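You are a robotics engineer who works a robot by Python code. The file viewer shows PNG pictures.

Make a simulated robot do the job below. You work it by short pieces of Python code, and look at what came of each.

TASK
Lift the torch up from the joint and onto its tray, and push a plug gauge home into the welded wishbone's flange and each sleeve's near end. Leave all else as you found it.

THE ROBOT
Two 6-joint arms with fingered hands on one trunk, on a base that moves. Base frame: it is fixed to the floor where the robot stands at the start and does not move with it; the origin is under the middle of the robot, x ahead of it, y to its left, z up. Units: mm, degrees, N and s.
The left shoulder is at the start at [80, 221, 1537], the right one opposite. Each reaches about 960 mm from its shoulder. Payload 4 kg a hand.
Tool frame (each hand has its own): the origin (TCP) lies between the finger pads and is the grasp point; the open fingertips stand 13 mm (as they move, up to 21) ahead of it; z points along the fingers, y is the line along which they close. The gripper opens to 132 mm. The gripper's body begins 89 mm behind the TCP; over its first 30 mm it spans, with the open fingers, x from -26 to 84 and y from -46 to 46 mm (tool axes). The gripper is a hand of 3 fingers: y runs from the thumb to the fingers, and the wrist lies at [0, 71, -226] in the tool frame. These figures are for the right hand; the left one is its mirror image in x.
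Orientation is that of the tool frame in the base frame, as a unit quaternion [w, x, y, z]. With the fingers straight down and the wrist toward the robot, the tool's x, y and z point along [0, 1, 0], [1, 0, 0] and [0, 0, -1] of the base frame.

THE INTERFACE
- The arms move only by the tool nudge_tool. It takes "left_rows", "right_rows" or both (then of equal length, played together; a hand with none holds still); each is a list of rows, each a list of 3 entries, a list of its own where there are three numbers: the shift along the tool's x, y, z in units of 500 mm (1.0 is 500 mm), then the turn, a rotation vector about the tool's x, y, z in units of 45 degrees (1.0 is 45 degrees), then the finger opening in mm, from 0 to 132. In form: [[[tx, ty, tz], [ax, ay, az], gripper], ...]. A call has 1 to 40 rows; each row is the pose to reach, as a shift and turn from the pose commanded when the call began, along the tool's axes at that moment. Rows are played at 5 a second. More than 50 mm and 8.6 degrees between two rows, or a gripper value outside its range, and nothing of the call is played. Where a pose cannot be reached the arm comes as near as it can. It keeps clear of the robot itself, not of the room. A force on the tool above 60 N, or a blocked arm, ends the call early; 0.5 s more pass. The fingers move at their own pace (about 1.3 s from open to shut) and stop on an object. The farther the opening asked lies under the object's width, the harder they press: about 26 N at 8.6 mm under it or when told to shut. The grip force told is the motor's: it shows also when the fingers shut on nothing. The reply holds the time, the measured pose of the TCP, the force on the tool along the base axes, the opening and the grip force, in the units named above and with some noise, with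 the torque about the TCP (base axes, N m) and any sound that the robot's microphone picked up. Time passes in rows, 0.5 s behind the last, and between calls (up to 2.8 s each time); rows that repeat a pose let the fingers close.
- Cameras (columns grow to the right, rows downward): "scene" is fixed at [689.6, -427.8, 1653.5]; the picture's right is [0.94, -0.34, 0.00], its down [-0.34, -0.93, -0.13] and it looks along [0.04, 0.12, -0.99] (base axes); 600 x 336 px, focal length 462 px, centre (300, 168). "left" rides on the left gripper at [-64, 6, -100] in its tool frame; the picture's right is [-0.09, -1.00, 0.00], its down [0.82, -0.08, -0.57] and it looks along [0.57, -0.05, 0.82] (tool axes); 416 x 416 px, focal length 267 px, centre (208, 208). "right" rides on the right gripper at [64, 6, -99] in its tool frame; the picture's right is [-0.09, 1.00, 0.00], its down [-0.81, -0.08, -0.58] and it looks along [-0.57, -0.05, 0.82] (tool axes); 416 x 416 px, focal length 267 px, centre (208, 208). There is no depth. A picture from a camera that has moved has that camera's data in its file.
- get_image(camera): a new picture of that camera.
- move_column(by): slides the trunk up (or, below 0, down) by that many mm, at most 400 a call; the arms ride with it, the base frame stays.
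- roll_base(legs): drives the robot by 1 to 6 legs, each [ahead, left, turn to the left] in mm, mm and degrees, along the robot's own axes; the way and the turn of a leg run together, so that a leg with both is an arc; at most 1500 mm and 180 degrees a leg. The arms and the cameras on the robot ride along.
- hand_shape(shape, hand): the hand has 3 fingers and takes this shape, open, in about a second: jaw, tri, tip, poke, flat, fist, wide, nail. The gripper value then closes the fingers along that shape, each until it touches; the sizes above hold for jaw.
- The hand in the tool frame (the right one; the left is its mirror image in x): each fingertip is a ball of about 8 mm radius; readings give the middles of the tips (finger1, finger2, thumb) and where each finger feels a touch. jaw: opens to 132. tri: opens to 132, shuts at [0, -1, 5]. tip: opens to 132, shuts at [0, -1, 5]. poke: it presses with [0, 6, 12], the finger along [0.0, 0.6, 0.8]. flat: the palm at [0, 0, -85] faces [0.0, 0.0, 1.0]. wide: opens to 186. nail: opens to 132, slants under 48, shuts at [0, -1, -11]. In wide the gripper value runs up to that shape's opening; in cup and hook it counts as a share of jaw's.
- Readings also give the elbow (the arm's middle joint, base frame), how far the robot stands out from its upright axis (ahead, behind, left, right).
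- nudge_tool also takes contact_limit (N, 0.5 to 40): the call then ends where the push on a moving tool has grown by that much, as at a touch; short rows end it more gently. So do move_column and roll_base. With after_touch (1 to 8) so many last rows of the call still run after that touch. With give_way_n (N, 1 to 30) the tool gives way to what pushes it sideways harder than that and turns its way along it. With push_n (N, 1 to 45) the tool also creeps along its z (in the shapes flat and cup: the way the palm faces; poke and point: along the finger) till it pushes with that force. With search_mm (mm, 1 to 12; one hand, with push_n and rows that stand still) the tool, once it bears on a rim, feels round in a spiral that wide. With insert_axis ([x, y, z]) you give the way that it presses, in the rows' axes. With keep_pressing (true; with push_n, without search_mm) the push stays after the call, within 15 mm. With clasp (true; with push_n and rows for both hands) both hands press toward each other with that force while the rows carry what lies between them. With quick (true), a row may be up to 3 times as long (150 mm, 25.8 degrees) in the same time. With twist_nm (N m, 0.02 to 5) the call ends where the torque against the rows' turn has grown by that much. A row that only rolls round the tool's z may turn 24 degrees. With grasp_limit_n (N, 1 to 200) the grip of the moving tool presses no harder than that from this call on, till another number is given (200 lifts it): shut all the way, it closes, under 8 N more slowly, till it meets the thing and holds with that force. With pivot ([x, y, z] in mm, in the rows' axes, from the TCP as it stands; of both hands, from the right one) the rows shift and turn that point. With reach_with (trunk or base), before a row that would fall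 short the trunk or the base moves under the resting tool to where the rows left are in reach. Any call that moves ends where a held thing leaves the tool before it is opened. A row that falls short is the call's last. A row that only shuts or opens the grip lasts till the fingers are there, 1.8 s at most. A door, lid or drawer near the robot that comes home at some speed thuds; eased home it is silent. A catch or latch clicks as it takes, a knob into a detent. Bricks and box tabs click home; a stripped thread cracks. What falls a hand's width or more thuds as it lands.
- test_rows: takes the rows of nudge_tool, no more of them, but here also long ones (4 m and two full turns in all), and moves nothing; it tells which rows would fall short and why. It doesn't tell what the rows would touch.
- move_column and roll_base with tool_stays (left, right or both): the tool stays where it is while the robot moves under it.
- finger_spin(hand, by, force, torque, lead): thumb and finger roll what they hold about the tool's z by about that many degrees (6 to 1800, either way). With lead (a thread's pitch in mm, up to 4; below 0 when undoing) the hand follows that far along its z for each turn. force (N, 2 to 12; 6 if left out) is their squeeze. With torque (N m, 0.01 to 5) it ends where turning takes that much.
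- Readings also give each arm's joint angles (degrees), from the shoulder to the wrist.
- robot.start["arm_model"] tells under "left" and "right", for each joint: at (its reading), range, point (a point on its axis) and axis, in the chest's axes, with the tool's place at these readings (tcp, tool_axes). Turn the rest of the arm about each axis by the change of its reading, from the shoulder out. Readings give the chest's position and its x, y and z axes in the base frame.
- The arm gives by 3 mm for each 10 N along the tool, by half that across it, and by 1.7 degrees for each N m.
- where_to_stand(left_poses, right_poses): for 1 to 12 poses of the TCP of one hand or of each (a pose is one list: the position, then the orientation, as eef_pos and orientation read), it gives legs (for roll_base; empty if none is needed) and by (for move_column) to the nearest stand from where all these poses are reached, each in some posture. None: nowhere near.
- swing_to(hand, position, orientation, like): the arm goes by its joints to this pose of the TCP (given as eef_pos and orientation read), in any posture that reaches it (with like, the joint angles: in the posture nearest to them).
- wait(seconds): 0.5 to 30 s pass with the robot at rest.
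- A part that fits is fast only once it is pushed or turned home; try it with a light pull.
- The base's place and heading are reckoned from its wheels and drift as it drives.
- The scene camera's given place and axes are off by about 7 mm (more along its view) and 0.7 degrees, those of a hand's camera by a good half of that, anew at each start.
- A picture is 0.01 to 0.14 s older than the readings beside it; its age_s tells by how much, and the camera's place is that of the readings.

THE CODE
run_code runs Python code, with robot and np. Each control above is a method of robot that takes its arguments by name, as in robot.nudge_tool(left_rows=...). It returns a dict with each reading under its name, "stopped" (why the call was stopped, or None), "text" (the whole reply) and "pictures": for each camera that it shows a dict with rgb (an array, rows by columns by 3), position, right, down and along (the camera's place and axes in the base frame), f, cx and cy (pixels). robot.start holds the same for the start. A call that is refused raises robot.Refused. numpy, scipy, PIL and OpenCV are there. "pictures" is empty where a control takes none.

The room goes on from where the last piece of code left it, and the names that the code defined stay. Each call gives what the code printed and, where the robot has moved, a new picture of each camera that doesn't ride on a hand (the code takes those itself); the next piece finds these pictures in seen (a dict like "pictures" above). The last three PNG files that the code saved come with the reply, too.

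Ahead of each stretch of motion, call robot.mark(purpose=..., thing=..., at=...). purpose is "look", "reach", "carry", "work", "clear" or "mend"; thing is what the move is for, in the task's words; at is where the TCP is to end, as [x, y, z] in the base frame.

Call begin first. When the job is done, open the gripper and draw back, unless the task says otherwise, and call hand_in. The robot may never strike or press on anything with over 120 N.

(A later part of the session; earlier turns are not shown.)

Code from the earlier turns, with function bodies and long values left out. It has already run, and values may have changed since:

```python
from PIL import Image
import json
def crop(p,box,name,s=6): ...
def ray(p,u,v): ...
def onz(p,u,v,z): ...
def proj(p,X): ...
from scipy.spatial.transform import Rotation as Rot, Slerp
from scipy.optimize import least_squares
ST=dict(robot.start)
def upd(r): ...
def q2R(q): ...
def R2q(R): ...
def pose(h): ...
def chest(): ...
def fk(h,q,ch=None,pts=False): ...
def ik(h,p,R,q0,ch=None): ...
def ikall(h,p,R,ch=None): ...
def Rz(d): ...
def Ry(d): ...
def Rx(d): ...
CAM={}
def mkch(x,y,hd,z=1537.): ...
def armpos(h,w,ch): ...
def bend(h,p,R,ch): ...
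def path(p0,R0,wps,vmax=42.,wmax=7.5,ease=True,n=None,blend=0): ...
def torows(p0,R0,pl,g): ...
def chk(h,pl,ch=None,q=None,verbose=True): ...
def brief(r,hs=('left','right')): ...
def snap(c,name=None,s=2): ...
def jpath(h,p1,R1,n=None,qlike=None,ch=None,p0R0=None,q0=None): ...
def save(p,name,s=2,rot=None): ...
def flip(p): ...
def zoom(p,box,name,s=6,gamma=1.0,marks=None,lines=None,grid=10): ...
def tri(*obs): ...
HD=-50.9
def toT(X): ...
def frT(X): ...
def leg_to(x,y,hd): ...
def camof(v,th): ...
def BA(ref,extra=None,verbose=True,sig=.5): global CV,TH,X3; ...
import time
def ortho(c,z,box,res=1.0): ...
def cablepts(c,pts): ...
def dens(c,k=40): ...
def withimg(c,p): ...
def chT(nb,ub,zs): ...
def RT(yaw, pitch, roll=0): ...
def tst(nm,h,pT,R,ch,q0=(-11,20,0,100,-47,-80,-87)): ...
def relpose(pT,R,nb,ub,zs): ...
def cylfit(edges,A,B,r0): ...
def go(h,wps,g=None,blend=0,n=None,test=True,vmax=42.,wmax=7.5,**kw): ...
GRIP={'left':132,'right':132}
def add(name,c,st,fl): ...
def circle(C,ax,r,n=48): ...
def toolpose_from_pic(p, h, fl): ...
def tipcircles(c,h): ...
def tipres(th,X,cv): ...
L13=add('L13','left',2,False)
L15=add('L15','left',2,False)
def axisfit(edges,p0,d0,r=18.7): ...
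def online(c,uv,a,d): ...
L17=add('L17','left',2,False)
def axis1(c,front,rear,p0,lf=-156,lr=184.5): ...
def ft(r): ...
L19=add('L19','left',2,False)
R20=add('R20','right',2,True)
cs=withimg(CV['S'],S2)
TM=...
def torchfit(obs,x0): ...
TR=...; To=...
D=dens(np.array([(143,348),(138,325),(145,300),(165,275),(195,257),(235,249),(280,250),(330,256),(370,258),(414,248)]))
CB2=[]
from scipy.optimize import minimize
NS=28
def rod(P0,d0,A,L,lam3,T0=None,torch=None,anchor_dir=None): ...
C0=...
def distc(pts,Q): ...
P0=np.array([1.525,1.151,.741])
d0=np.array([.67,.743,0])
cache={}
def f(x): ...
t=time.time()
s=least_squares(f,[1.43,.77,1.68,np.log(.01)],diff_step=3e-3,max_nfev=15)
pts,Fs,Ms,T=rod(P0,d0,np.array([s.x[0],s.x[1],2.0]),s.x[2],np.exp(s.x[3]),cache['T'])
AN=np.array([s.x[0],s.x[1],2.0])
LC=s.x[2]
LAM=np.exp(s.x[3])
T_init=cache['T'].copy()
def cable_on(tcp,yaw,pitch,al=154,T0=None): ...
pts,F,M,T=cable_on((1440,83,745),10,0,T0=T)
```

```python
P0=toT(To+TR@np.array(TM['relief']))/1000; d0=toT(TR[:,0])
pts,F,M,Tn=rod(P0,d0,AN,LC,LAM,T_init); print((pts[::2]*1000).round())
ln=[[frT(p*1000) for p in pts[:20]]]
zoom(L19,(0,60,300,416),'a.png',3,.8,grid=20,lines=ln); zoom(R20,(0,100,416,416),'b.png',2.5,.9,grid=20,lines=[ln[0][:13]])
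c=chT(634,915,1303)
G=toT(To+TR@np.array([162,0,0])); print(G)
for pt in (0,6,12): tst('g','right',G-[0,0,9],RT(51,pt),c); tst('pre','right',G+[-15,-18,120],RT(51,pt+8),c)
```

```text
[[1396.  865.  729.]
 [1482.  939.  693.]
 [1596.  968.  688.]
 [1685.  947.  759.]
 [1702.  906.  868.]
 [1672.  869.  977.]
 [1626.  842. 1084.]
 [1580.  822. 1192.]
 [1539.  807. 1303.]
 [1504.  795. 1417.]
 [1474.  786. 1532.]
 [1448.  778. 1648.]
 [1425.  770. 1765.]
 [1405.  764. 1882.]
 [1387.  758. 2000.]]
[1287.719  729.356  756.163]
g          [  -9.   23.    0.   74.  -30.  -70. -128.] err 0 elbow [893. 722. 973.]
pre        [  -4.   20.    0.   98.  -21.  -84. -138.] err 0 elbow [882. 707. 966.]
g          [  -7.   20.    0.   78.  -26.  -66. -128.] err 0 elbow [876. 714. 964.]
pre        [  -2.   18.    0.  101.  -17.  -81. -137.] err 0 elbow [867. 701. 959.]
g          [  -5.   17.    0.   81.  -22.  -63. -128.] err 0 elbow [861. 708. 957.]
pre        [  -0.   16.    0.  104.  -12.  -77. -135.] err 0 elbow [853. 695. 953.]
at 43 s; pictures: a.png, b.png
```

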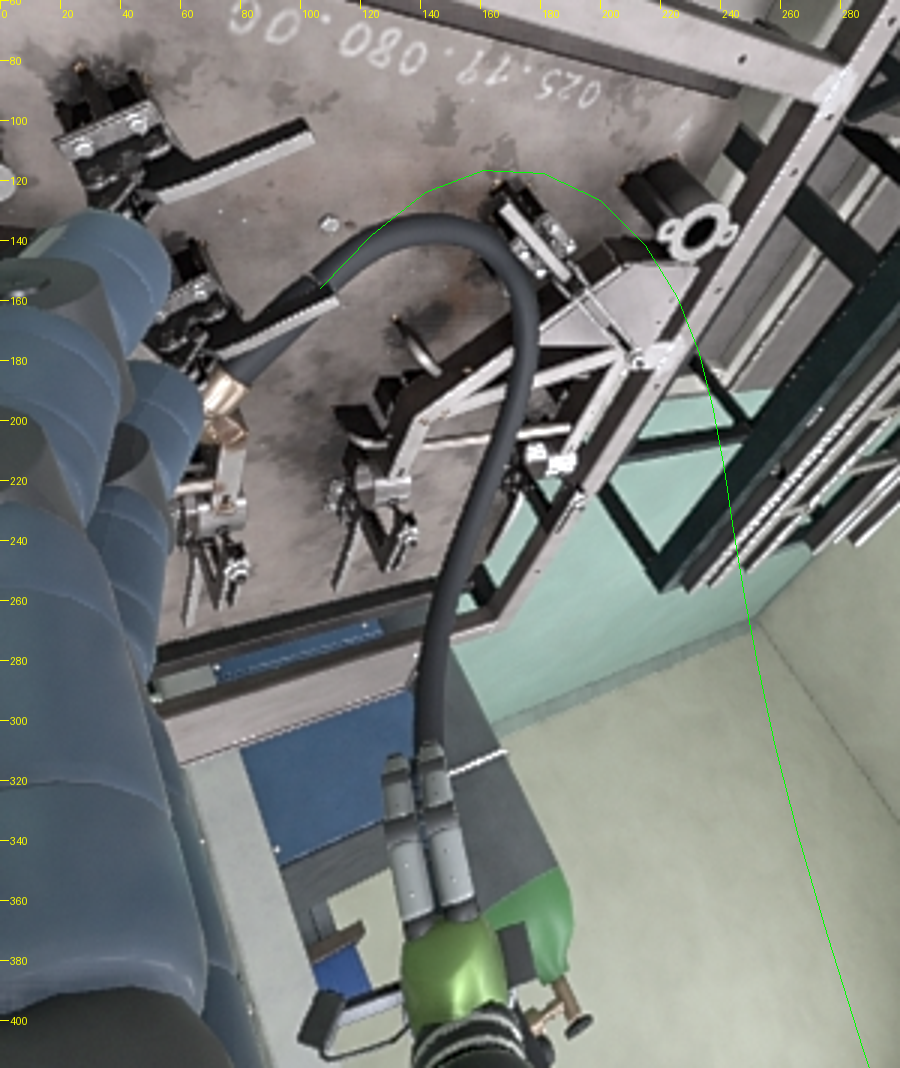

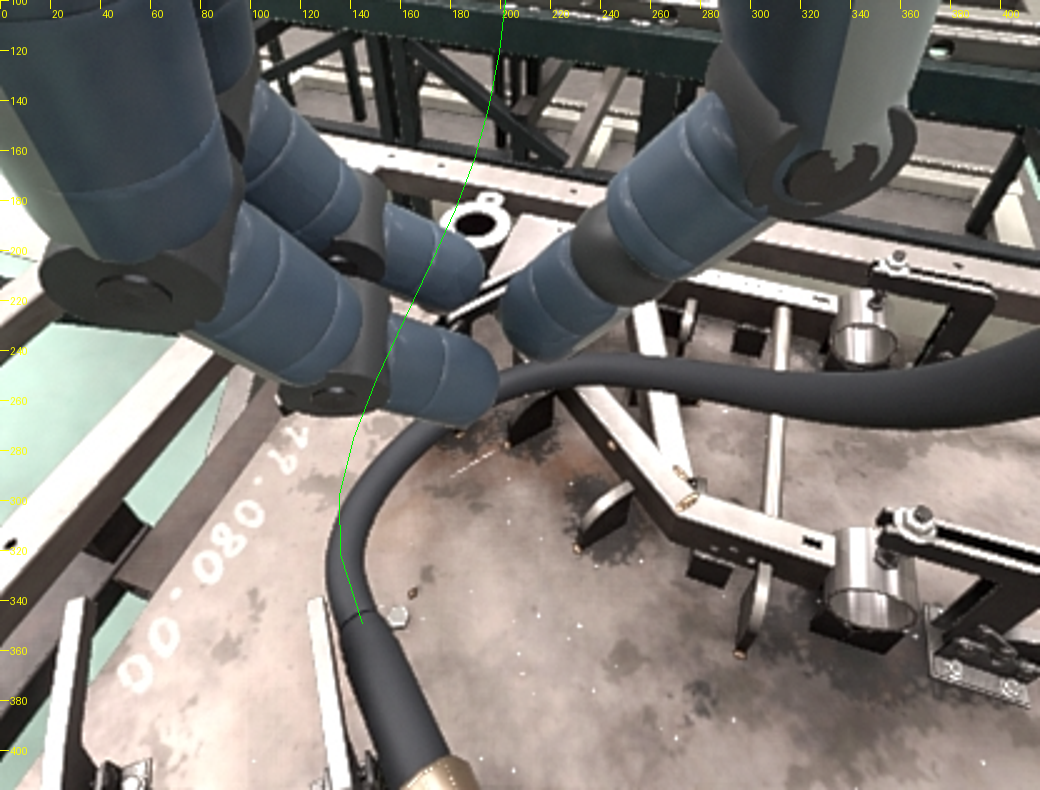

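```python
T=T_init; ims=[]
for c,tcp,yaw,pitch in [(L13,(1399,1016,766),48,2),(L15,(1389,829,925),36.6,22),(L17,(1387,828,1073),47,34)]:
    pts,F,M,T=cable_on(tcp,yaw,pitch,T0=T)
    zoom(c,(100,50,330,416),'t.png',2,.8,grid=20,lines=[[frT(p*1000) for p in pts[:20]]]); ims.append(Image.open('t.png').copy())
W=Image.new('RGB',(460*3,732)); [W.paste(im,(460*i,0)) for i,im in enumerate(ims)]; W.save('a.png')
import os; os.remove('t.png')
```

```text
at 43 s; pictures: a.png
```

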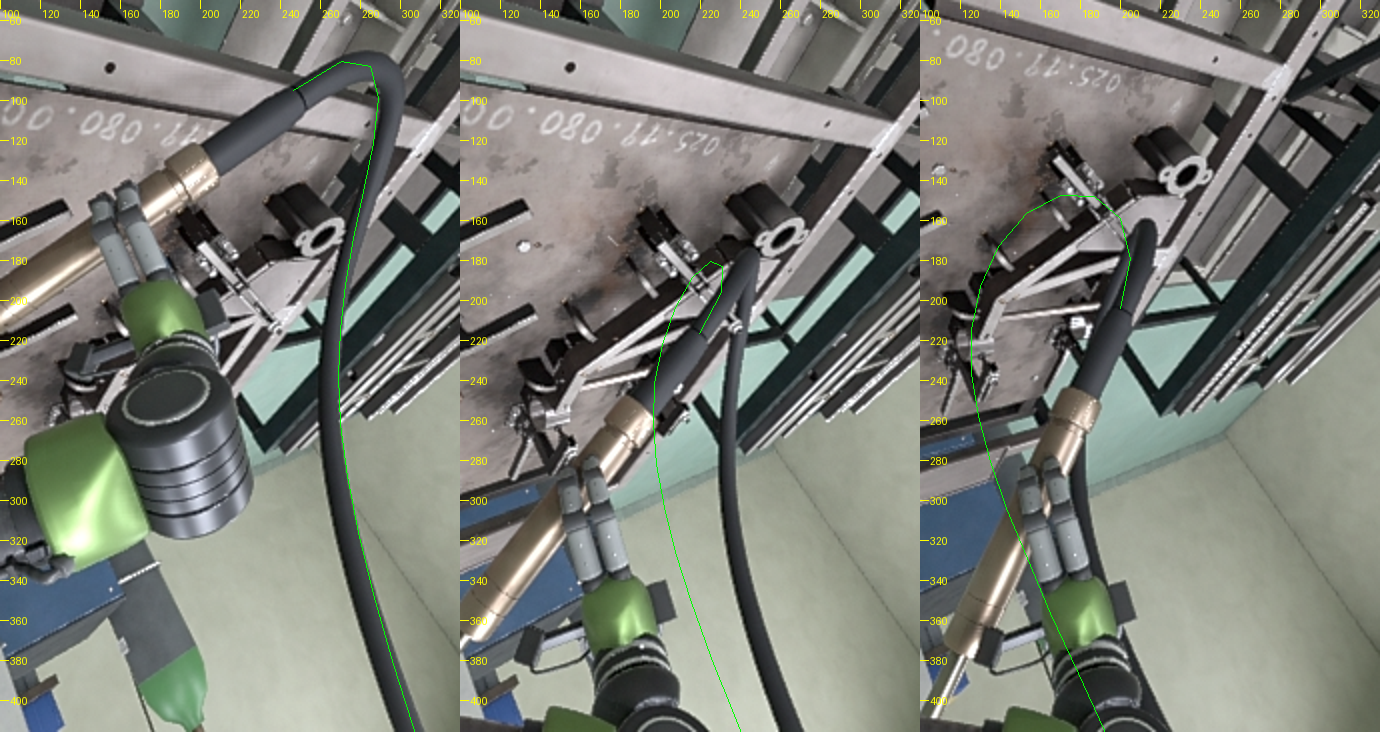

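```python
robot.mark(purpose='mend',thing='torch',at=frT(G).round().tolist())
r=go('right',[(frT([1300,735,990]),RT(40,8)),(frT([1283,722,870]),RT(51,4))],g=60,blend=2,vmax=32)
L21=add('L21','left',2,False); R22=add('R22','right',2,True)
mk=[To+TR@np.array([a,0,18.7]) for a in (100,130,162,183.6)]
zoom(L21,(0,60,300,416),'a.png',3,.8,grid=20); zoom(R22,(0,0,416,416),'right.png',2.5,.9,grid=20,marks=mk+[X3['spinM'],X3['levM']])
```

```text
t 46.6 stopped: None
right [1371.5, -539.7, 867.6] [0.037, -0.003, 0.999, 0.002] F [0.1, 0.2, -1.3] T [0.0, 0.02, 0.01] w 60.1 0.0 q [-6.6, 22.6, 0.0, 94.9, -24.8, -85.3, -137.8]
base [1110.6, 84.9, -50.7] chest [1114.5, 77.9, 1304.1]
  > right joints allow a turn about the tool's z of: [50.0, -30.0]
TCP in table frame [1283.8  724.   867.6] tips [[12.0, 38.4, 4.5], [-11.9, 38.0, 5.8], [-0.1, -40.4, 4.7]]
pic 21 left [1703.4  -75.4 1231.1] [-0.048 -0.891 -0.451]
pic 22 right [1299.1 -534.3  961.5] [ 0.632 -0.047 -0.773]
at 47 s; pictures: scene, a.png, right.png
```

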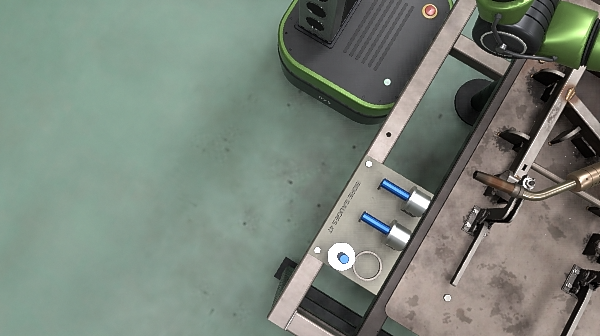

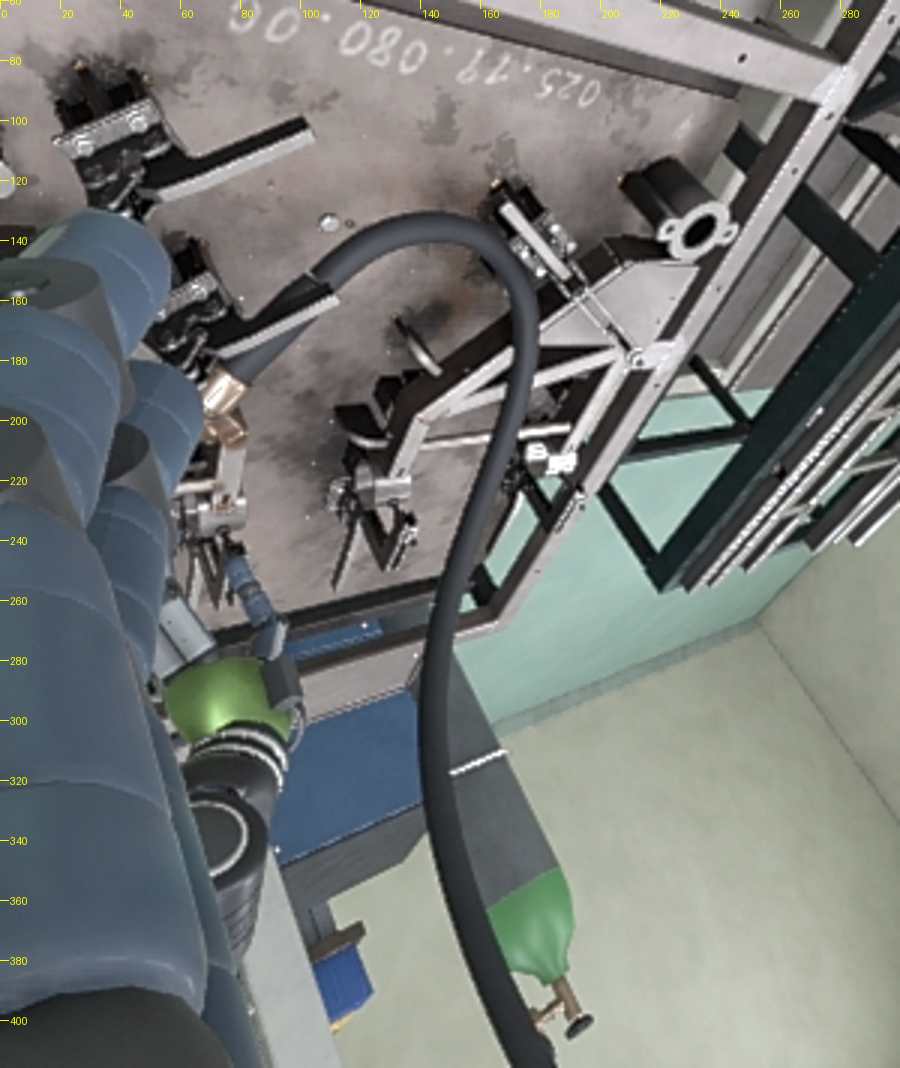

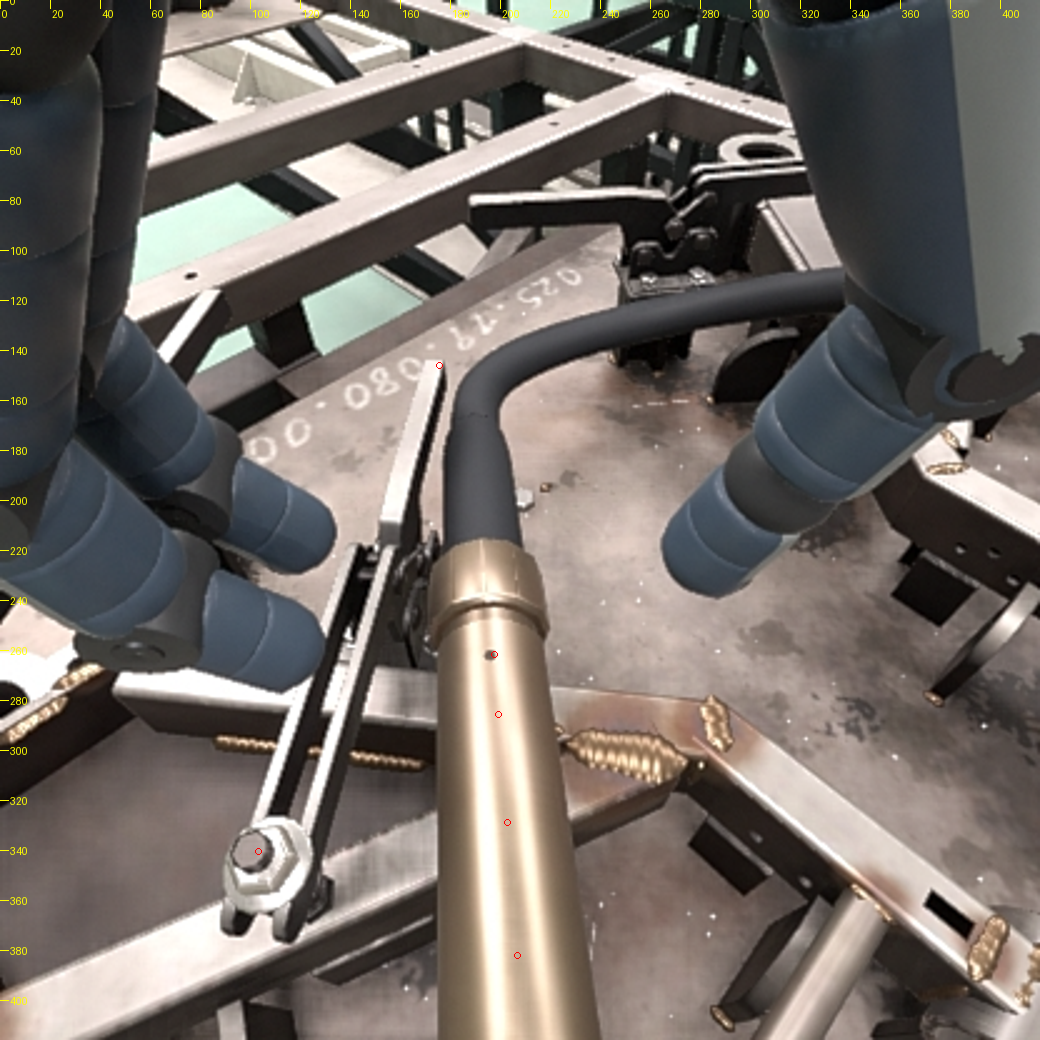

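```python
To,TR=torchfit([('relief',L21,(106,155.5)),('relief',R20,(143.5,350)),('relief',R22,(190.5,168.5)),('screw',R22,(196,262)),('collar',L21,(77,187)),('front',cs,(574,182.7)),('tip',cs,(475.3,174.5)),('bend',cs,(538,197)),('screwF',cs,(586.8,179))],[1170,620,780,45,10,0])
a,d,res=axisfit([('R22',175,270),('R22',175.5,340),('R22',175.5,414),('R22',218.5,265),('R22',228.5,340),('R22',239.3,414)],To+TR[:,0]*160,TR[:,0]); print(TR.T@(a-To),TR.T@d,res.round(1))
def inT(X):
    v=X-To; h=TR[:,0].copy(); h[2]=0; h/=np.linalg.norm(h); return np.array([v@h,v@np.cross([0,0,1],h),X[2]]).round(1)
for nm,uv,z in [('armR front',(124,326),770),('armR mid',(140,270),770),('armR rear',(156,220),770),('armL mid',(120,275),770),('washerR',(125,345),775),('washer back',(110,327),775),('bead',(240,300),728),('bead0',(224,296),728),('crotchL',(175,328),727),('farleg',(175,283),727),('farleg',(175,268),727),('brace',(228,338),727)]:
    print(nm,inT(onz(R22,*uv,z)))
print('spindle',inT(tri((R22,100,340),(CV['L2'],238,301),(CV['R3'],98.3,309))[0]))
print('arm rear corner',inT(tri((R22,142,218),(CV['L2'],209,290),(CV['R3'],82,299))[0]))
pp,RR=pose('right')
def onx(c,uv,x):
    o,e=ray(c,*uv); o=RR.T@(o-pp); e=RR.T@e; return (o+e*(x-o[0])/e[0]).round(1)
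print('open60 PIP',onx(R22,(-20,230),12),'DIP',onx(R22,(55.5,260),19.5),'thumb PIP',onx(R22,(394,155),10),'DIP',onx(R22,(306,195),0))
pp,RR=np.array([1439.8,-580.8,1082.4]),q2R([0.104,0.228,0.968,-0.032])
print('open6 PIP',onx(R20,(53.5,215),22),'DIP',onx(R20,(131,257.5),19.5),'thumb PIP',onx(R20,(334,170),10),'DIP',onx(R20,(245,202),0))
pp,RR=np.array([1671.4,-446.2,733.2]),q2R([0.104,0.024,0.994,-0.003])
print('open34 PIP',onx(CV['R12'],(8,214),22),'DIP',onx(CV['R12'],(92,258.5),19.5),'thumb PIP',onx(CV['R12'],(370,160),10),'DIP',onx(CV['R12'],(280,196),0))
```

```text
front [1185.8  604.2  783.5] yaw,pitch(rear down +),roll [51.5  8.5 -1.1] [ 1.7  1.6 -0.4 -0.2 -1.1  1.8  0.  -0.5  0.5 -0.4  0.5  0.8 -0.5 -0.1 -1.3 -0.8  1.   0.5]
[160.      0.455  -1.495] [ 0.998 -0.008  0.068] [-0.2 -0.3  0.  -0.2 -0.4  0.1 -0.1 -0.4]
armR front [142.8  53.4 770. ]
armR mid [184.1  44.9 770. ]
armR rear [232.2  33.5 770. ]
armL mid [181.5  60.2 770. ]
washerR [129.5  50.1 775. ]
washer back [141.6  61.3 775. ]
bead [167.3 -35.3 728. ]
bead0 [172.4 -21.7 728. ]
crotchL [150.   22.7 727. ]
farleg [189.7  21.9 727. ]
farleg [205.   21.5 727. ]
brace [137.8 -20.3 727. ]
spindle [131.1  62.9 783.8]
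arm rear corner [237.   47.6 766.6]
open60 PIP [ 12.   71.8 -24.5] DIP [ 19.5  51.1 -12.9] thumb PIP [ 10.  -60.4 -44.1] DIP [  0.  -45.8 -13.4]
open6 PIP [ 22.   36.7 -44.3] DIP [ 19.5  25.2 -10.5] thumb PIP [ 10.  -43.6 -39.9] DIP [  0.  -20.4 -12.6]
open34 PIP [ 22.   46.9 -45. ] DIP [ 19.5  38.6 -11.1] thumb PIP [ 10.  -53.9 -41.8] DIP [  0.  -34.8 -13.3]
at 47 s; pictures: none, as the robot has not moved
```

```python
def clearz(pts):
    return pts[np.argmin(pts[:,2])]
for n0,z,yaws in [(1150,1000,(40,35,30,25,15,10)),(1150,1100,(40,35,30,25,15,10)),(1280,1000,(45,40,35,30,20,10)),(1280,1100,(45,40,35,30,20,10))]:
  for pitch in (0,20):
    T=Tn; print('n',n0,'z',z,'pitch',pitch)
    for u,yaw in zip((726,600,450,300,170,83),yaws):
        n=n0+(1400-n0)*max(0,(450-u)/367)**1.5
        pts,F,M,T=cable_on((n,u,z),yaw,pitch,al=162,T0=T); i=np.argmin(pts[:,2]); print('   ',int(n),u,yaw,'F',F.round(2),'M',M[1:],'low',(pts[i]*1000).round(),'rise',(pts[np.argmin(abs(pts[i:,2]-z/1000-.1))+i]*1000).round())
```

```text
n 1150 z 1000 pitch 0
    1150 726 40 F [-0.14  0.08 -0.41] M [0.141 0.023] low [1532.  846.  809.] rise [1550.  680. 1125.]
    1150 600 35 F [-0.18 -0.1  -0.5 ] M [0.164 0.005] low [1541.  859.  811.] rise [1637.  900. 1093.]
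    1150 450 30 F [-0.06 -0.14 -0.46] M [ 0.151 -0.015] low [1486.  756.  813.] rise [1463.  920. 1124.]
    1215 300 25 F [-0.04 -0.07 -0.43] M [0.141 0.005] low [1523.  615.  826.] rise [1442.  830. 1110.]
    1316 170 15 F [-0.07  0.02 -0.4 ] M [0.131 0.04 ] low [1606.  473.  851.] rise [1475.  720. 1112.]
    1400 83 10 F [-0.1   0.08 -0.38] M [0.122 0.067] low [1670.  385.  877.] rise [1512.  646. 1124.]
n 1150 z 1000 pitch 20
    1150 726 40 F [-0.16  0.04 -0.4 ] M [0.121 0.016] low [1494.  865.  766.] rise [1568.  719. 1126.]
    1150 600 35 F [-0.16 -0.1  -0.45] M [0.139 0.001] low [1484.  827.  767.] rise [1597.  892. 1081.]
    1150 450 30 F [-0.07 -0.12 -0.42] M [ 0.125 -0.006] low [1476.  762.  769.] rise [1473.  889. 1120.]
    1215 300 25 F [-0.05 -0.06 -0.39] M [0.111 0.013] low [1501.  626.  780.] rise [1445.  811. 1109.]
    1316 170 15 F [-0.07  0.04 -0.34] M [0.1   0.047] low [1585.  425.  803.] rise [1470.  706. 1112.]
    1400 83 10 F [-0.11  0.11 -0.3 ] M [0.093 0.076] low [1653.  337.  825.] rise [1503.  633. 1124.]
n 1150 z 1100 pitch 0
    1150 726 40 F [-0.09  0.1  -0.42] M [0.146 0.028] low [1503.  809.  845.] rise [1486.  657. 1178.]
    1150 600 35 F [-0.21 -0.05 -0.51] M [0.173 0.02 ] low [1568.  840.  852.] rise [1625.  823. 1205.]
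    1150 450 30 F [-0.03 -0.15 -0.48] M [ 0.16  -0.024] low [1476.  776.  853.] rise [1430.  915. 1182.]
    1215 300 25 F [-0.02 -0.07 -0.46] M [ 0.153 -0.002] low [1511.  636.  866.] rise [1415.  825. 1228.]
    1316 170 15 F [-0.05  0.01 -0.44] M [0.146 0.032] low [1589.  497.  893.] rise [1445.  735. 1228.]
    1400 83 10 F [-0.09  0.08 -0.42] M [0.141 0.058] low [1650.  413.  919.] rise [1490.  660. 1179.]
n 1150 z 1100 pitch 20
    1150 726 40 F [-0.13  0.08 -0.41] M [0.126 0.025] low [1494.  828.  805.] rise [1524.  679. 1181.]
    1150 600 35 F [-0.17 -0.1  -0.47] M [0.153 0.003] low [1505.  837.  809.] rise [1576.  871. 1197.]
    1150 450 30 F [-0.06 -0.13 -0.45] M [ 0.137 -0.014] low [1456.  732.  812.] rise [1451.  893. 1179.]
    1215 300 25 F [-0.03 -0.06 -0.42] M [0.125 0.004] low [1492.  594.  825.] rise [1420.  813. 1227.]
    1316 170 15 F [-0.06  0.03 -0.39] M [0.117 0.037] low [1573.  455.  848.] rise [1442.  727. 1227.]
    1400 83 10 F [-0.09  0.1  -0.36] M [0.113 0.064] low [1636.  369.  871.] rise [1482.  653. 1179.]
n 1280 z 1000 pitch 0
    1280 726 45 F [-0.08  0.11 -0.32] M [0.126 0.014] low [1567.  801.  792.] rise [1474.  652. 1117.]
    1280 600 40 F [ 0.09 -0.16 -0.4 ] M [ 0.138 -0.03 ] low [1450.  943.  806.] rise [1295.  959. 1074.]
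    1280 450 35 F [ 0.   -0.14 -0.43] M [ 0.145 -0.016] low [1526.  797.  813.] rise [1395.  921. 1121.]
    1311 300 30 F [-0.03 -0.07 -0.43] M [0.14  0.007] low [1568.  644.  826.] rise [1433.  834. 1110.]
    1359 170 20 F [-0.07  0.01 -0.4 ] M [0.131 0.038] low [1625.  496.  850.] rise [1476.  731. 1112.]
    1400 83 10 F [-0.1   0.08 -0.38] M [0.122 0.067] low [1670.  385.  877.] rise [1512.  646. 1124.]
n 1280 z 1000 pitch 20
    1280 726 45 F [-0.13  0.1  -0.33] M [0.107 0.016] low [1576.  819.  757.] rise [1527.  655. 1124.]
    1280 600 40 F [ 0.01 -0.19 -0.41] M [ 0.126 -0.024] low [1490.  912.  767.] rise [1384. 1005. 1081.]
    1280 450 35 F [-0.02 -0.14 -0.4 ] M [ 0.12  -0.007] low [1509.  807.  769.] rise [1421.  910. 1120.]
    1311 300 30 F [-0.04 -0.06 -0.38] M [0.111 0.014] low [1541.  653.  780.] rise [1439.  819. 1109.]
    1359 170 20 F [-0.07  0.03 -0.34] M [0.101 0.046] low [1608.  447.  802.] rise [1472.  717. 1111.]
    1400 83 10 F [-0.11  0.11 -0.3 ] M [0.093 0.076] low [1653.  337.  825.] rise [1503.  633. 1124.]
n 1280 z 1100 pitch 0
    1280 726 45 F [ 0.    0.09 -0.35] M [0.134 0.01 ] low [1483.  804.  828.] rise [1388.  682. 1228.]
    1280 600 40 F [ 0.13 -0.06 -0.38] M [ 0.137 -0.027] low [1396.  872.  835.] rise [1265.  826. 1177.]
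    1280 450 35 F [ 0.03 -0.13 -0.45] M [ 0.153 -0.023] low [1497.  802.  851.] rise [1361.  894. 1177.]
    1311 300 30 F [-0.01 -0.07 -0.45] M [0.152 0.   ] low [1549.  661.  866.] rise [1405.  823. 1228.]
    1359 170 20 F [-0.05  0.01 -0.44] M [0.146 0.031] low [1606.  519.  891.] rise [1445.  742. 1227.]
    1400 83 10 F [-0.09  0.08 -0.42] M [0.141 0.058] low [1650.  413.  919.] rise [1490.  660. 1179.]
n 1280 z 1100 pitch 20
    1280 726 45 F [-0.03  0.12 -0.32] M [0.106 0.014] low [1499.  785.  786.] rise [1418.  650. 1173.]
    1280 600 40 F [ 0.1  -0.15 -0.39] M [ 0.122 -0.033] low [1424.  905.  802.] rise [1293.  910. 1185.]
    1280 450 35 F [ 0.   -0.13 -0.42] M [ 0.13  -0.017] low [1498.  768.  810.] rise [1387.  897. 1177.]
    1311 300 30 F [-0.02 -0.06 -0.41] M [0.124 0.006] low [1538.  619.  824.] rise [1412.  815. 1227.]
    1359 170 20 F [-0.06  0.02 -0.39] M [0.117 0.036] low [1593.  476.  847.] rise [1443.  734. 1227.]
    1400 83 10 F [-0.09  0.1  -0.36] M [0.113 0.064] low [1636.  369.  871.] rise [1482.  653. 1179.]
at 47 s; pictures: none, as the robot has not moved
```

```python
hh=TR[:,0].copy(); hh[2]=0; hh/=np.linalg.norm(hh); ll=np.cross([0,0,1],hh)
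def W(a,l,z): X=To+hh*a+ll*l; X[2]=z; return X
Rg=RT(51,0)
robot.mark(purpose='mend',thing='torch',at=W(164,-17,750).round().tolist())
r=go('right',[(W(164,-5.5,790),Rg)],g=50,vmax=25)
r=go('right',[(W(164,-5.5,772),Rg),(W(164,-15,768),Rg),(W(164,-18,750),Rg)],g=50,vmax=5,contact_limit=14); ft(r)
R23=add('R23','right',2,True)
zoom(R23,(0,0,416,416),'right.png',2.5,.9,grid=20,lines=tipcircles(R23,'right'))
```

```text
t 48.3 stopped: None
right [1379.4, -544.0, 790.8] [0.0, 0.001, 1.0, -0.001] F [0.2, 0.7, 0.3] T [-0.01, 0.01, -0.01] w 49.5 0.0 q [-8.4, 22.6, 0.0, 81.5, -29.4, -76.4, -132.2]
base [1110.6, 84.9, -50.7] chest [1114.5, 78.0, 1304.1]
  > right joints allow a turn about the tool's z of: [80.0, -30.0]
TCP in table frame [1292.1  727.4  790.8] tips [[11.9, 33.0, 5.5], [-11.3, 32.9, 4.8], [-0.3, -34.6, 3.7]]
t 51.3 stopped: stopped in row 12 (right hand): the force on the tool changed by as much as was asked; the commanded pose now lies on the row's line, as far along as the tool got
right [1381.3, -550.0, 759.0] [-0.001, -0.003, 1.0, 0.006] F [0.0, 8.6, -1.5] T [-0.01, 0.03, -0.02] w 51.3 0.0 q [-7.7, 23.6, 0.0, 74.7, -29.2, -71.4, -130.6]
base [1110.6, 84.9, -50.7] chest [1114.2, 78.7, 1303.5]
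  > right_touch: [[12.2, 30.5, 6.2], [-10.8, 29.8, 6.4], -]
  > right joints allow a turn about the tool's z of: [120.0, -30.0]
  > stopped in row 12 (right hand): the force on the tool changed by as much as was asked; the commanded pose now lies on the row's line, as far along as the tool got
TCP in table frame [1298.   725.1  759. ] tips [[12.2, 36.0, 5.7], [-12.6, 36.3, 5.9], [-0.3, -34.6, 3.7]]
T-frame F [-6.674  5.424 -1.5  ] T [-0.03   0.011 -0.02 ] | tool F [-0.055  8.581  1.603] T [0.01 0.03 0.02]
pic 23 right [1317.6 -545.3  858.3] [ 0.57  -0.041 -0.821]
at 51 s; pictures: scene, right.png
```

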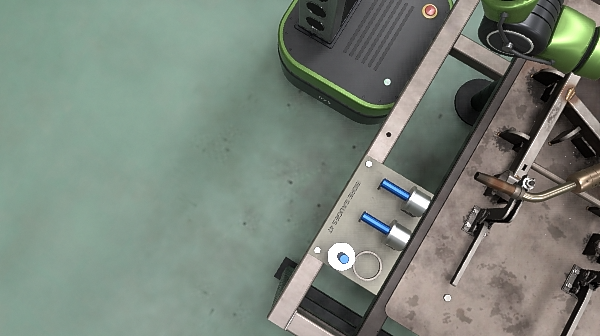

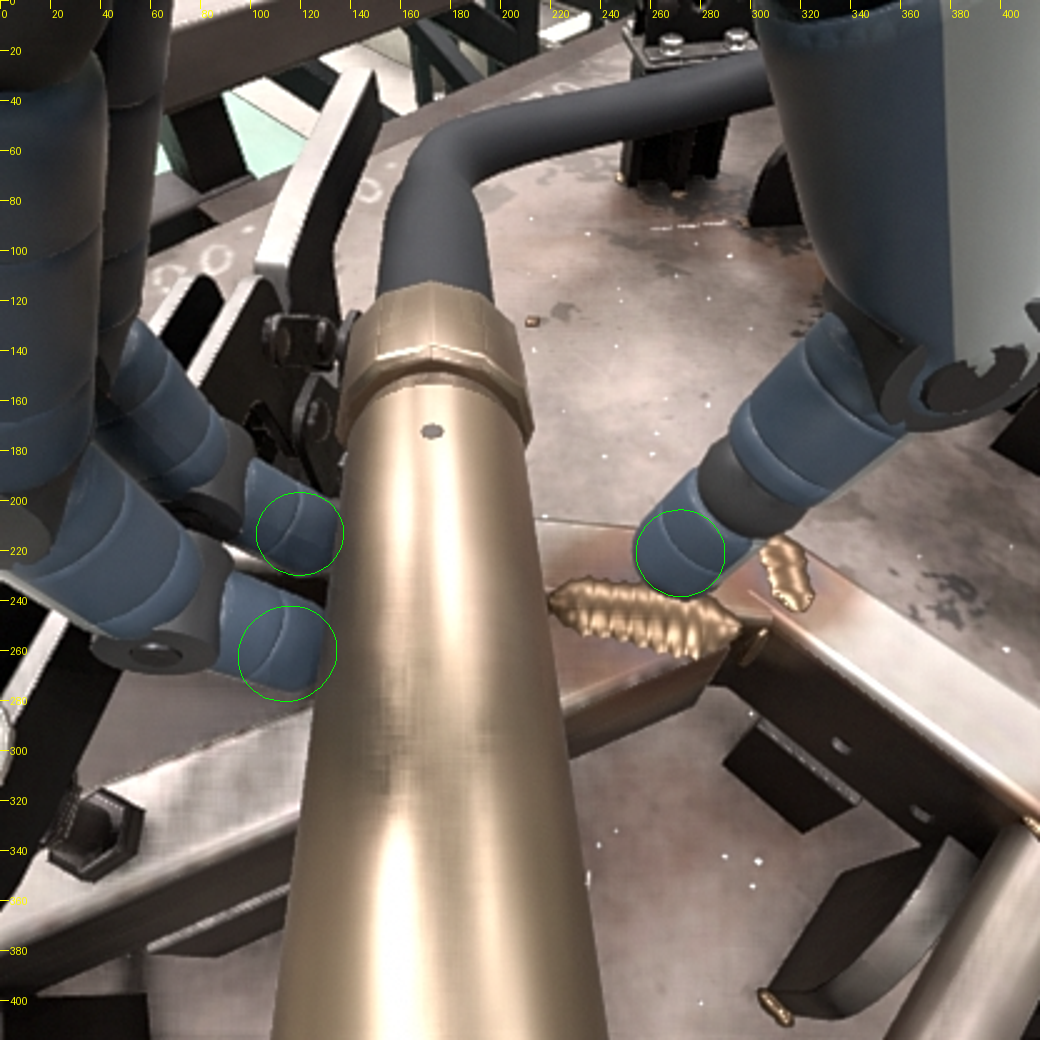

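```python
pp,RR=pose('right')
a,d,res=axisfit([('R23',137,190),('R23',123,280),('R23',108.5,414),('R23',210,180),('R23',224.5,280),('R23',243.3,414)],To+TR[:,0]*160,TR[:,0])
print('axis',inT(a),'yaw',np.degrees(np.arctan2(*toT(d)[1::-1])),'pitch',np.degrees(np.arcsin(d[2])),res.round(1)); print('tool',RR.T@(a-pp),RR.T@d,'TCP',inT(pp))
o,e=ray(R23,172.7,172.3); 
for t in np.arange(90,130,1.):
    v=o+e*t-a; 
    if np.linalg.norm(v-(v@d)*d)<18.7: print('screw tool',RR.T@(o+e*t-pp),inT(o+e*t)); break
S3=robot.get_image(camera='scene')['pictures']['scene']; cs3=withimg(CV['S'],S3)
zoom(cs3,(460,140,600,220),'a.png',7,.8,marks=[To+TR@np.array(TM[k]) for k in('tip','bend','front','screwF')])
```

```text
axis [157.9  -2.5 757.9] yaw 51.22417789322584 pitch -7.2682412024217244 [-0.5  0.5 -0.4 -0.1  0.  -0.1  0.6 -0.5]
tool [ 6.531 10.054  1.247] [-0.992 -0.002  0.125] TCP [164.4 -12.6 759. ]
screw tool [-18.463   8.939 -14.098] [183.   -3.9 773.2]
at 51 s; pictures: a.png
```

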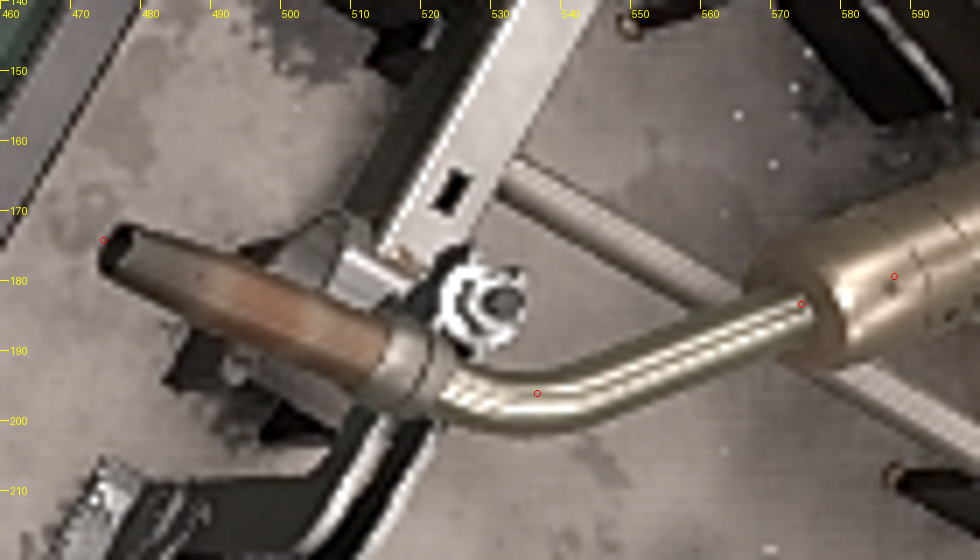

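```python
def rel(h,steps,g=None,**kw):
    """steps: list of (dxyz in tool axes, mm[, rotvec deg]) from the commanded pose"""
    g=GRIP[h] if g is None else g; gs=g if hasattr(g,'__len__') else [g]*len(steps)
    rows=[[(np.array(s[:3],float)/500).tolist(),(np.array(s[3:6],float)/45).tolist() if len(s)>3 else [0,0,0],float(x)] for s,x in zip(steps,gs)]
    r=upd(robot.nudge_tool(**{h+'_rows':rows},**kw)); GRIP[h]=gs[-1]; brief(r,(h,)); print('TCP in table frame',toT(pose(h)[0]).round(1),'tips',r[h+'_fingertips']); return r
r=rel('right',[(0,-2.5,1),(0,-4.5,3),(0,-5.5,5.5),(0,-5.5,8)],contact_limit=18); ft(r)
R24=add('R24','right',2,True)
zoom(R24,(0,0,416,416),'right.png',2.5,.9,grid=20,lines=tipcircles(R24,'right'))
```

```text
t 52.8 stopped: None
right [1381.0, -551.0, 755.0] [-0.004, -0.002, 1.0, 0.007] F [-2.6, 19.4, 9.3] T [0.37, 0.02, -0.01] w 52.4 0.0 q [-7.4, 24.4, 0.0, 72.4, -29.2, -70.4, -130.1]
base [1110.5, 85.0, -50.7] chest [1113.4, 81.4, 1303.5]
  > right_touch: [[11.7, 30.4, 5.3], [-10.4, 29.8, 4.8], -]
  > right joints allow a turn about the tool's z of: [100.0, -30.0]
TCP in table frame [1298.6  724.2  755. ] tips [[12.4, 35.8, 5.1], [-11.8, 36.5, 5.1], [-0.3, -34.6, 3.7]]
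T-frame F [-16.695  10.217   9.3  ] T [ 0.218  0.3   -0.01 ] | tool F [ 2.595 19.539 -9.007] T [-0.37   0.018  0.007]
pic 24 right [1316.8 -548.7  853. ] [ 0.566 -0.039 -0.824]
at 53 s; pictures: scene, right.png
```

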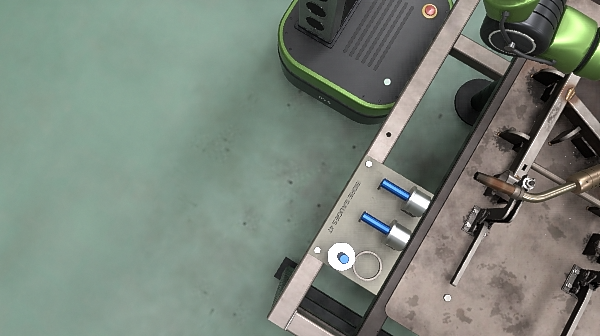

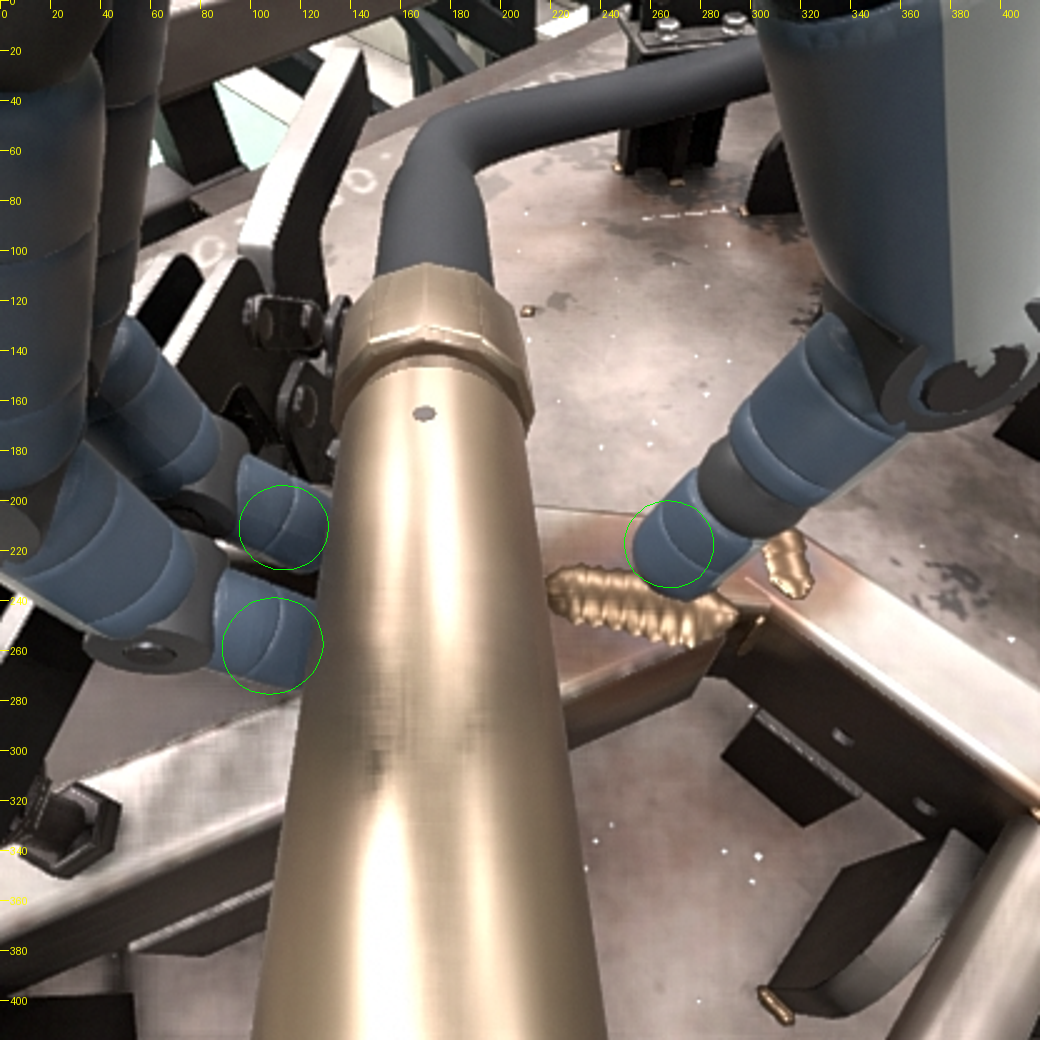

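```python
import re
def cmdpos(h,R=None):
    """commanded TCP, from the fingertips that test_rows gives for small test shifts"""
    if R is None: R=pose(h)[1]
    tips=np.array(ST[h+'_fingertips']); out=[]
    for d in ([0,0,0],[.33,.33,.33],[.67,.67,.67]):
        dl=R.T@np.array(d)
        t=robot.test_rows(**{h+'_rows':[[(dl/500).tolist(),[0,0,0],GRIP[h]]]})['text']
        X=np.array(json.loads(re.search(h+r' fingertips at the last pose.*?(\[\[.*?\]\])',t).group(1)))
        out.append((X-tips@R.T).mean(0)-d)
    return np.mean(out,0)
pc=cmdpos('right',Rg); print(inT(pc),inT(pose('right')[0]))
pp,RR=pose('right')
a,d,res=axisfit([('R24',134.3,185),('R24',119.5,280),('R24',101,414),('R24',211,170),('R24',225.5,280),('R24',243.3,414)],To+TR[:,0]*160,TR[:,0])
print('axis',inT(a),'pitch',np.degrees(np.arcsin(d[2])),res.round(1)); print('tool',RR.T@(a-pp),RR.T@d)
Rr=RT(51,0,12); print(toT(Rr[:,1]),toT(Rr[:,2]),inT(To+Rr[:,1]*100)-inT(To))
```

```text
[163.6 -21.7 750.6] [164.1 -13.6 755. ]
axis [157.9  -5.9 757.6] pitch -6.299180909870634 [-0.3  0.1 -0.2 -0.  -0.   0.   1.5 -0.5]
tool [ 6.287  7.717 -2.458] [-0.995 -0.014  0.102]
[-0.76   0.616  0.208] [-0.162  0.131 -0.978] [ 0.9 97.8 20.8]
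at 53 s; pictures: scene
```

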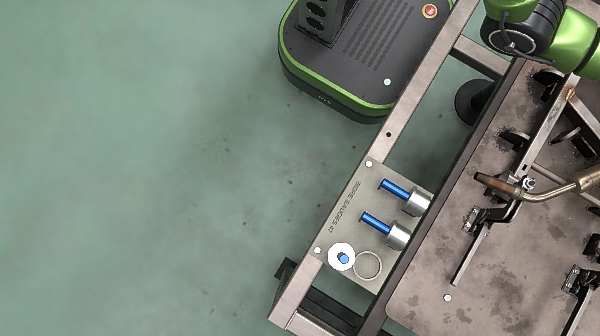

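```python
def goc(h,pc,Rc,wps,g=None,blend=0,n=None,vmax=42.,wmax=7.5,extra=0,**kw):
    pl=path(pc,Rc,wps,blend=blend,n=n,vmax=vmax,wmax=wmax); pl=pl+[pl[-1]]*extra
    if g is None: g=GRIP[h]
    rows=torows(pc,Rc,pl,g)
    tt=robot.test_rows(**{h+'_rows':rows})['text']
    if not tt.startswith('every row'): print(tt); chk(h,pl); return None
    r=upd(robot.nudge_tool(**{h+'_rows':rows},**kw)); GRIP[h]=g[-1] if hasattr(g,'__len__') else g
    CMD[h]=pl[-1] if not r['stopped'] else None
    brief(r,(h,)); print('TCP in table frame',toT(pose(h)[0]).round(1),'tips',r[h+'_fingertips']); return r
CMD={}
ax=W(164,-3.6,757); Gt=ax-5*Rr[:,1]+8*Rr[:,2]; print(inT(Gt))
r=goc('right',pc,Rg,[(Gt,Rr)],g=47,n=5,contact_limit=20); ft(r)
R25=add('R25','right',2,True)
zoom(R25,(0,0,416,416),'right.png',2.5,.9,grid=20,lines=tipcircles(R25,'right'))
```

```text
[164.   -6.8 748.1]
t 54.2 stopped: None
right [1380.8, -543.8, 748.2] [0.001, -0.002, 0.994, 0.105] F [0.1, 1.8, 0.0] T [-0.03, 0.02, 0.01] w 46.2 0.1 q [-4.6, 28.3, 0.0, 66.9, -19.6, -74.9, -134.5]
base [1110.6, 84.7, -50.7] chest [1114.2, 78.7, 1303.1]
  > right_touch: [[11.9, 23.6, 3.7], [-11.6, 22.5, 3.6], -]
  > right joints allow a turn about the tool's z of: [70.0, -30.0]
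TCP in table frame [1292.9  728.6  748.2] tips [[12.0, 29.9, 4.5], [-12.4, 30.2, 4.6], [-0.1, -33.1, 4.4]]
T-frame F [-1.334  1.213  0.   ] T [-0.034 -0.011  0.01 ] | tool F [-0.107  1.76   0.376] T [ 0.03   0.022 -0.006]
pic 25 right [1314.6 -560.   846.1] [ 0.573  0.12  -0.811]
at 54 s; pictures: scene, right.png
```

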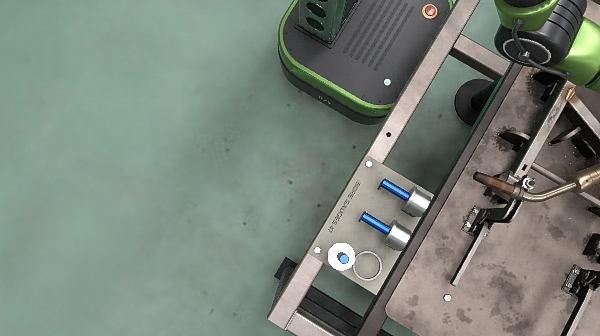

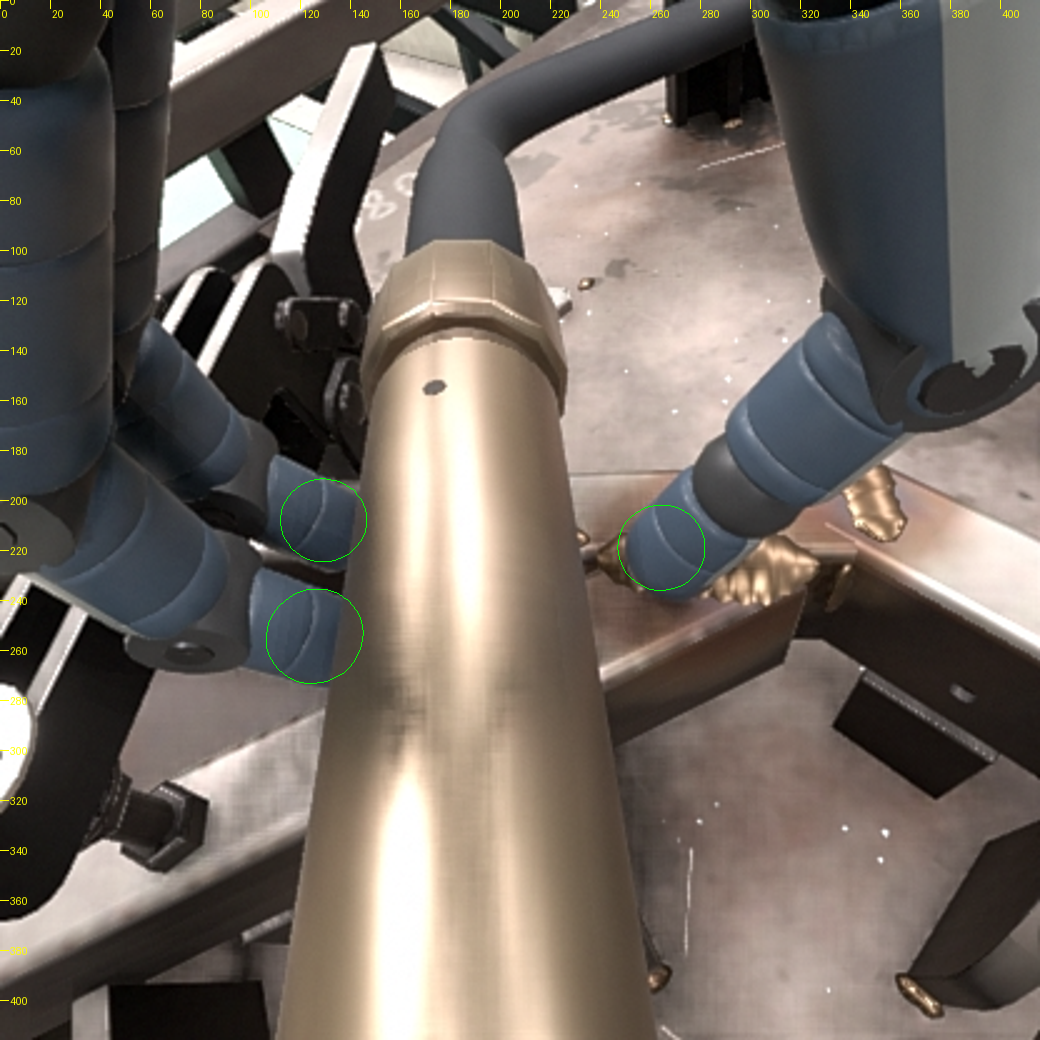

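```python
def toolcam(h,img=None,fl=True):
    o,M0=CAMN[h]; d=TH[h]; o=o+M0@d[:3]; M=M0@Rot.from_rotvec(np.radians(d[3:6])).as_matrix()
    if fl: M=M@np.diag([-1,-1,1.])
    return dict(position=o,right=M[:,0],down=M[:,1],along=M[:,2],f=267.2,cx=208.,cy=208.,rgb=None if img is None else img['rgb'])
def orth(M): U,_,Vt=np.linalg.svd(M); return U@Vt
CAMN={'right':(np.array([64.4,6,-99.]),orth(np.array([[-0.0925,-0.8135,-0.5745],[0.996,-0.077,-0.0515],[-0.002,-0.5765,0.817]]))),'left':(np.array([-64.4,6,-99.]),orth(CAM['left'][1]))}
TC=toolcam('right')
def axis_tool(ed,r=18.7):
    def g(x): d=np.array([-1,x[2],x[3]]); return np.array([0,x[0],x[1]]),d/np.linalg.norm(d)
    def f(x):
        a,d=g(x); out=[]
        for u_,v_ in ed:
            o,e=ray(TC,u_,v_); n=np.cross(d,e); out.append(abs((o-a)@n)/np.linalg.norm(n)-r)
        return out
    s=least_squares(f,[0,0,0,.1]); a,d=g(s.x); print('axis at x=0',a.round(1),'yaw %.1f pitch %.1f'%(np.degrees(np.arcsin(d[1])),np.degrees(np.arcsin(d[2]))),s.fun.round(1)); return a,d
axis_tool([(156,170),(145.5,280),(135,414),(233,170),(260,280),(293.5,414)])
axis_tool([(146.5,170),(129.5,280),(110.5,414),(224,165),(243,280),(262.5,414)])
zoom(CV['R12'],(100,120,330,416),'a.png',3.5,.9); zoom(R25,(100,120,330,416),'b.png',3.5,.9)
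```

```text
axis at x=0 [ 0.  -0.5 -7.7] yaw -0.5 pitch 9.8 [-0.1  0.2 -0.1  0.  -0.1  0. ]
axis at x=0 [ 0.   4.1 -8.2] yaw -2.0 pitch 7.0 [-0.1  0.2 -0.1 -0.1  0.3 -0.2]
at 54 s; pictures: a.png, b.png
```

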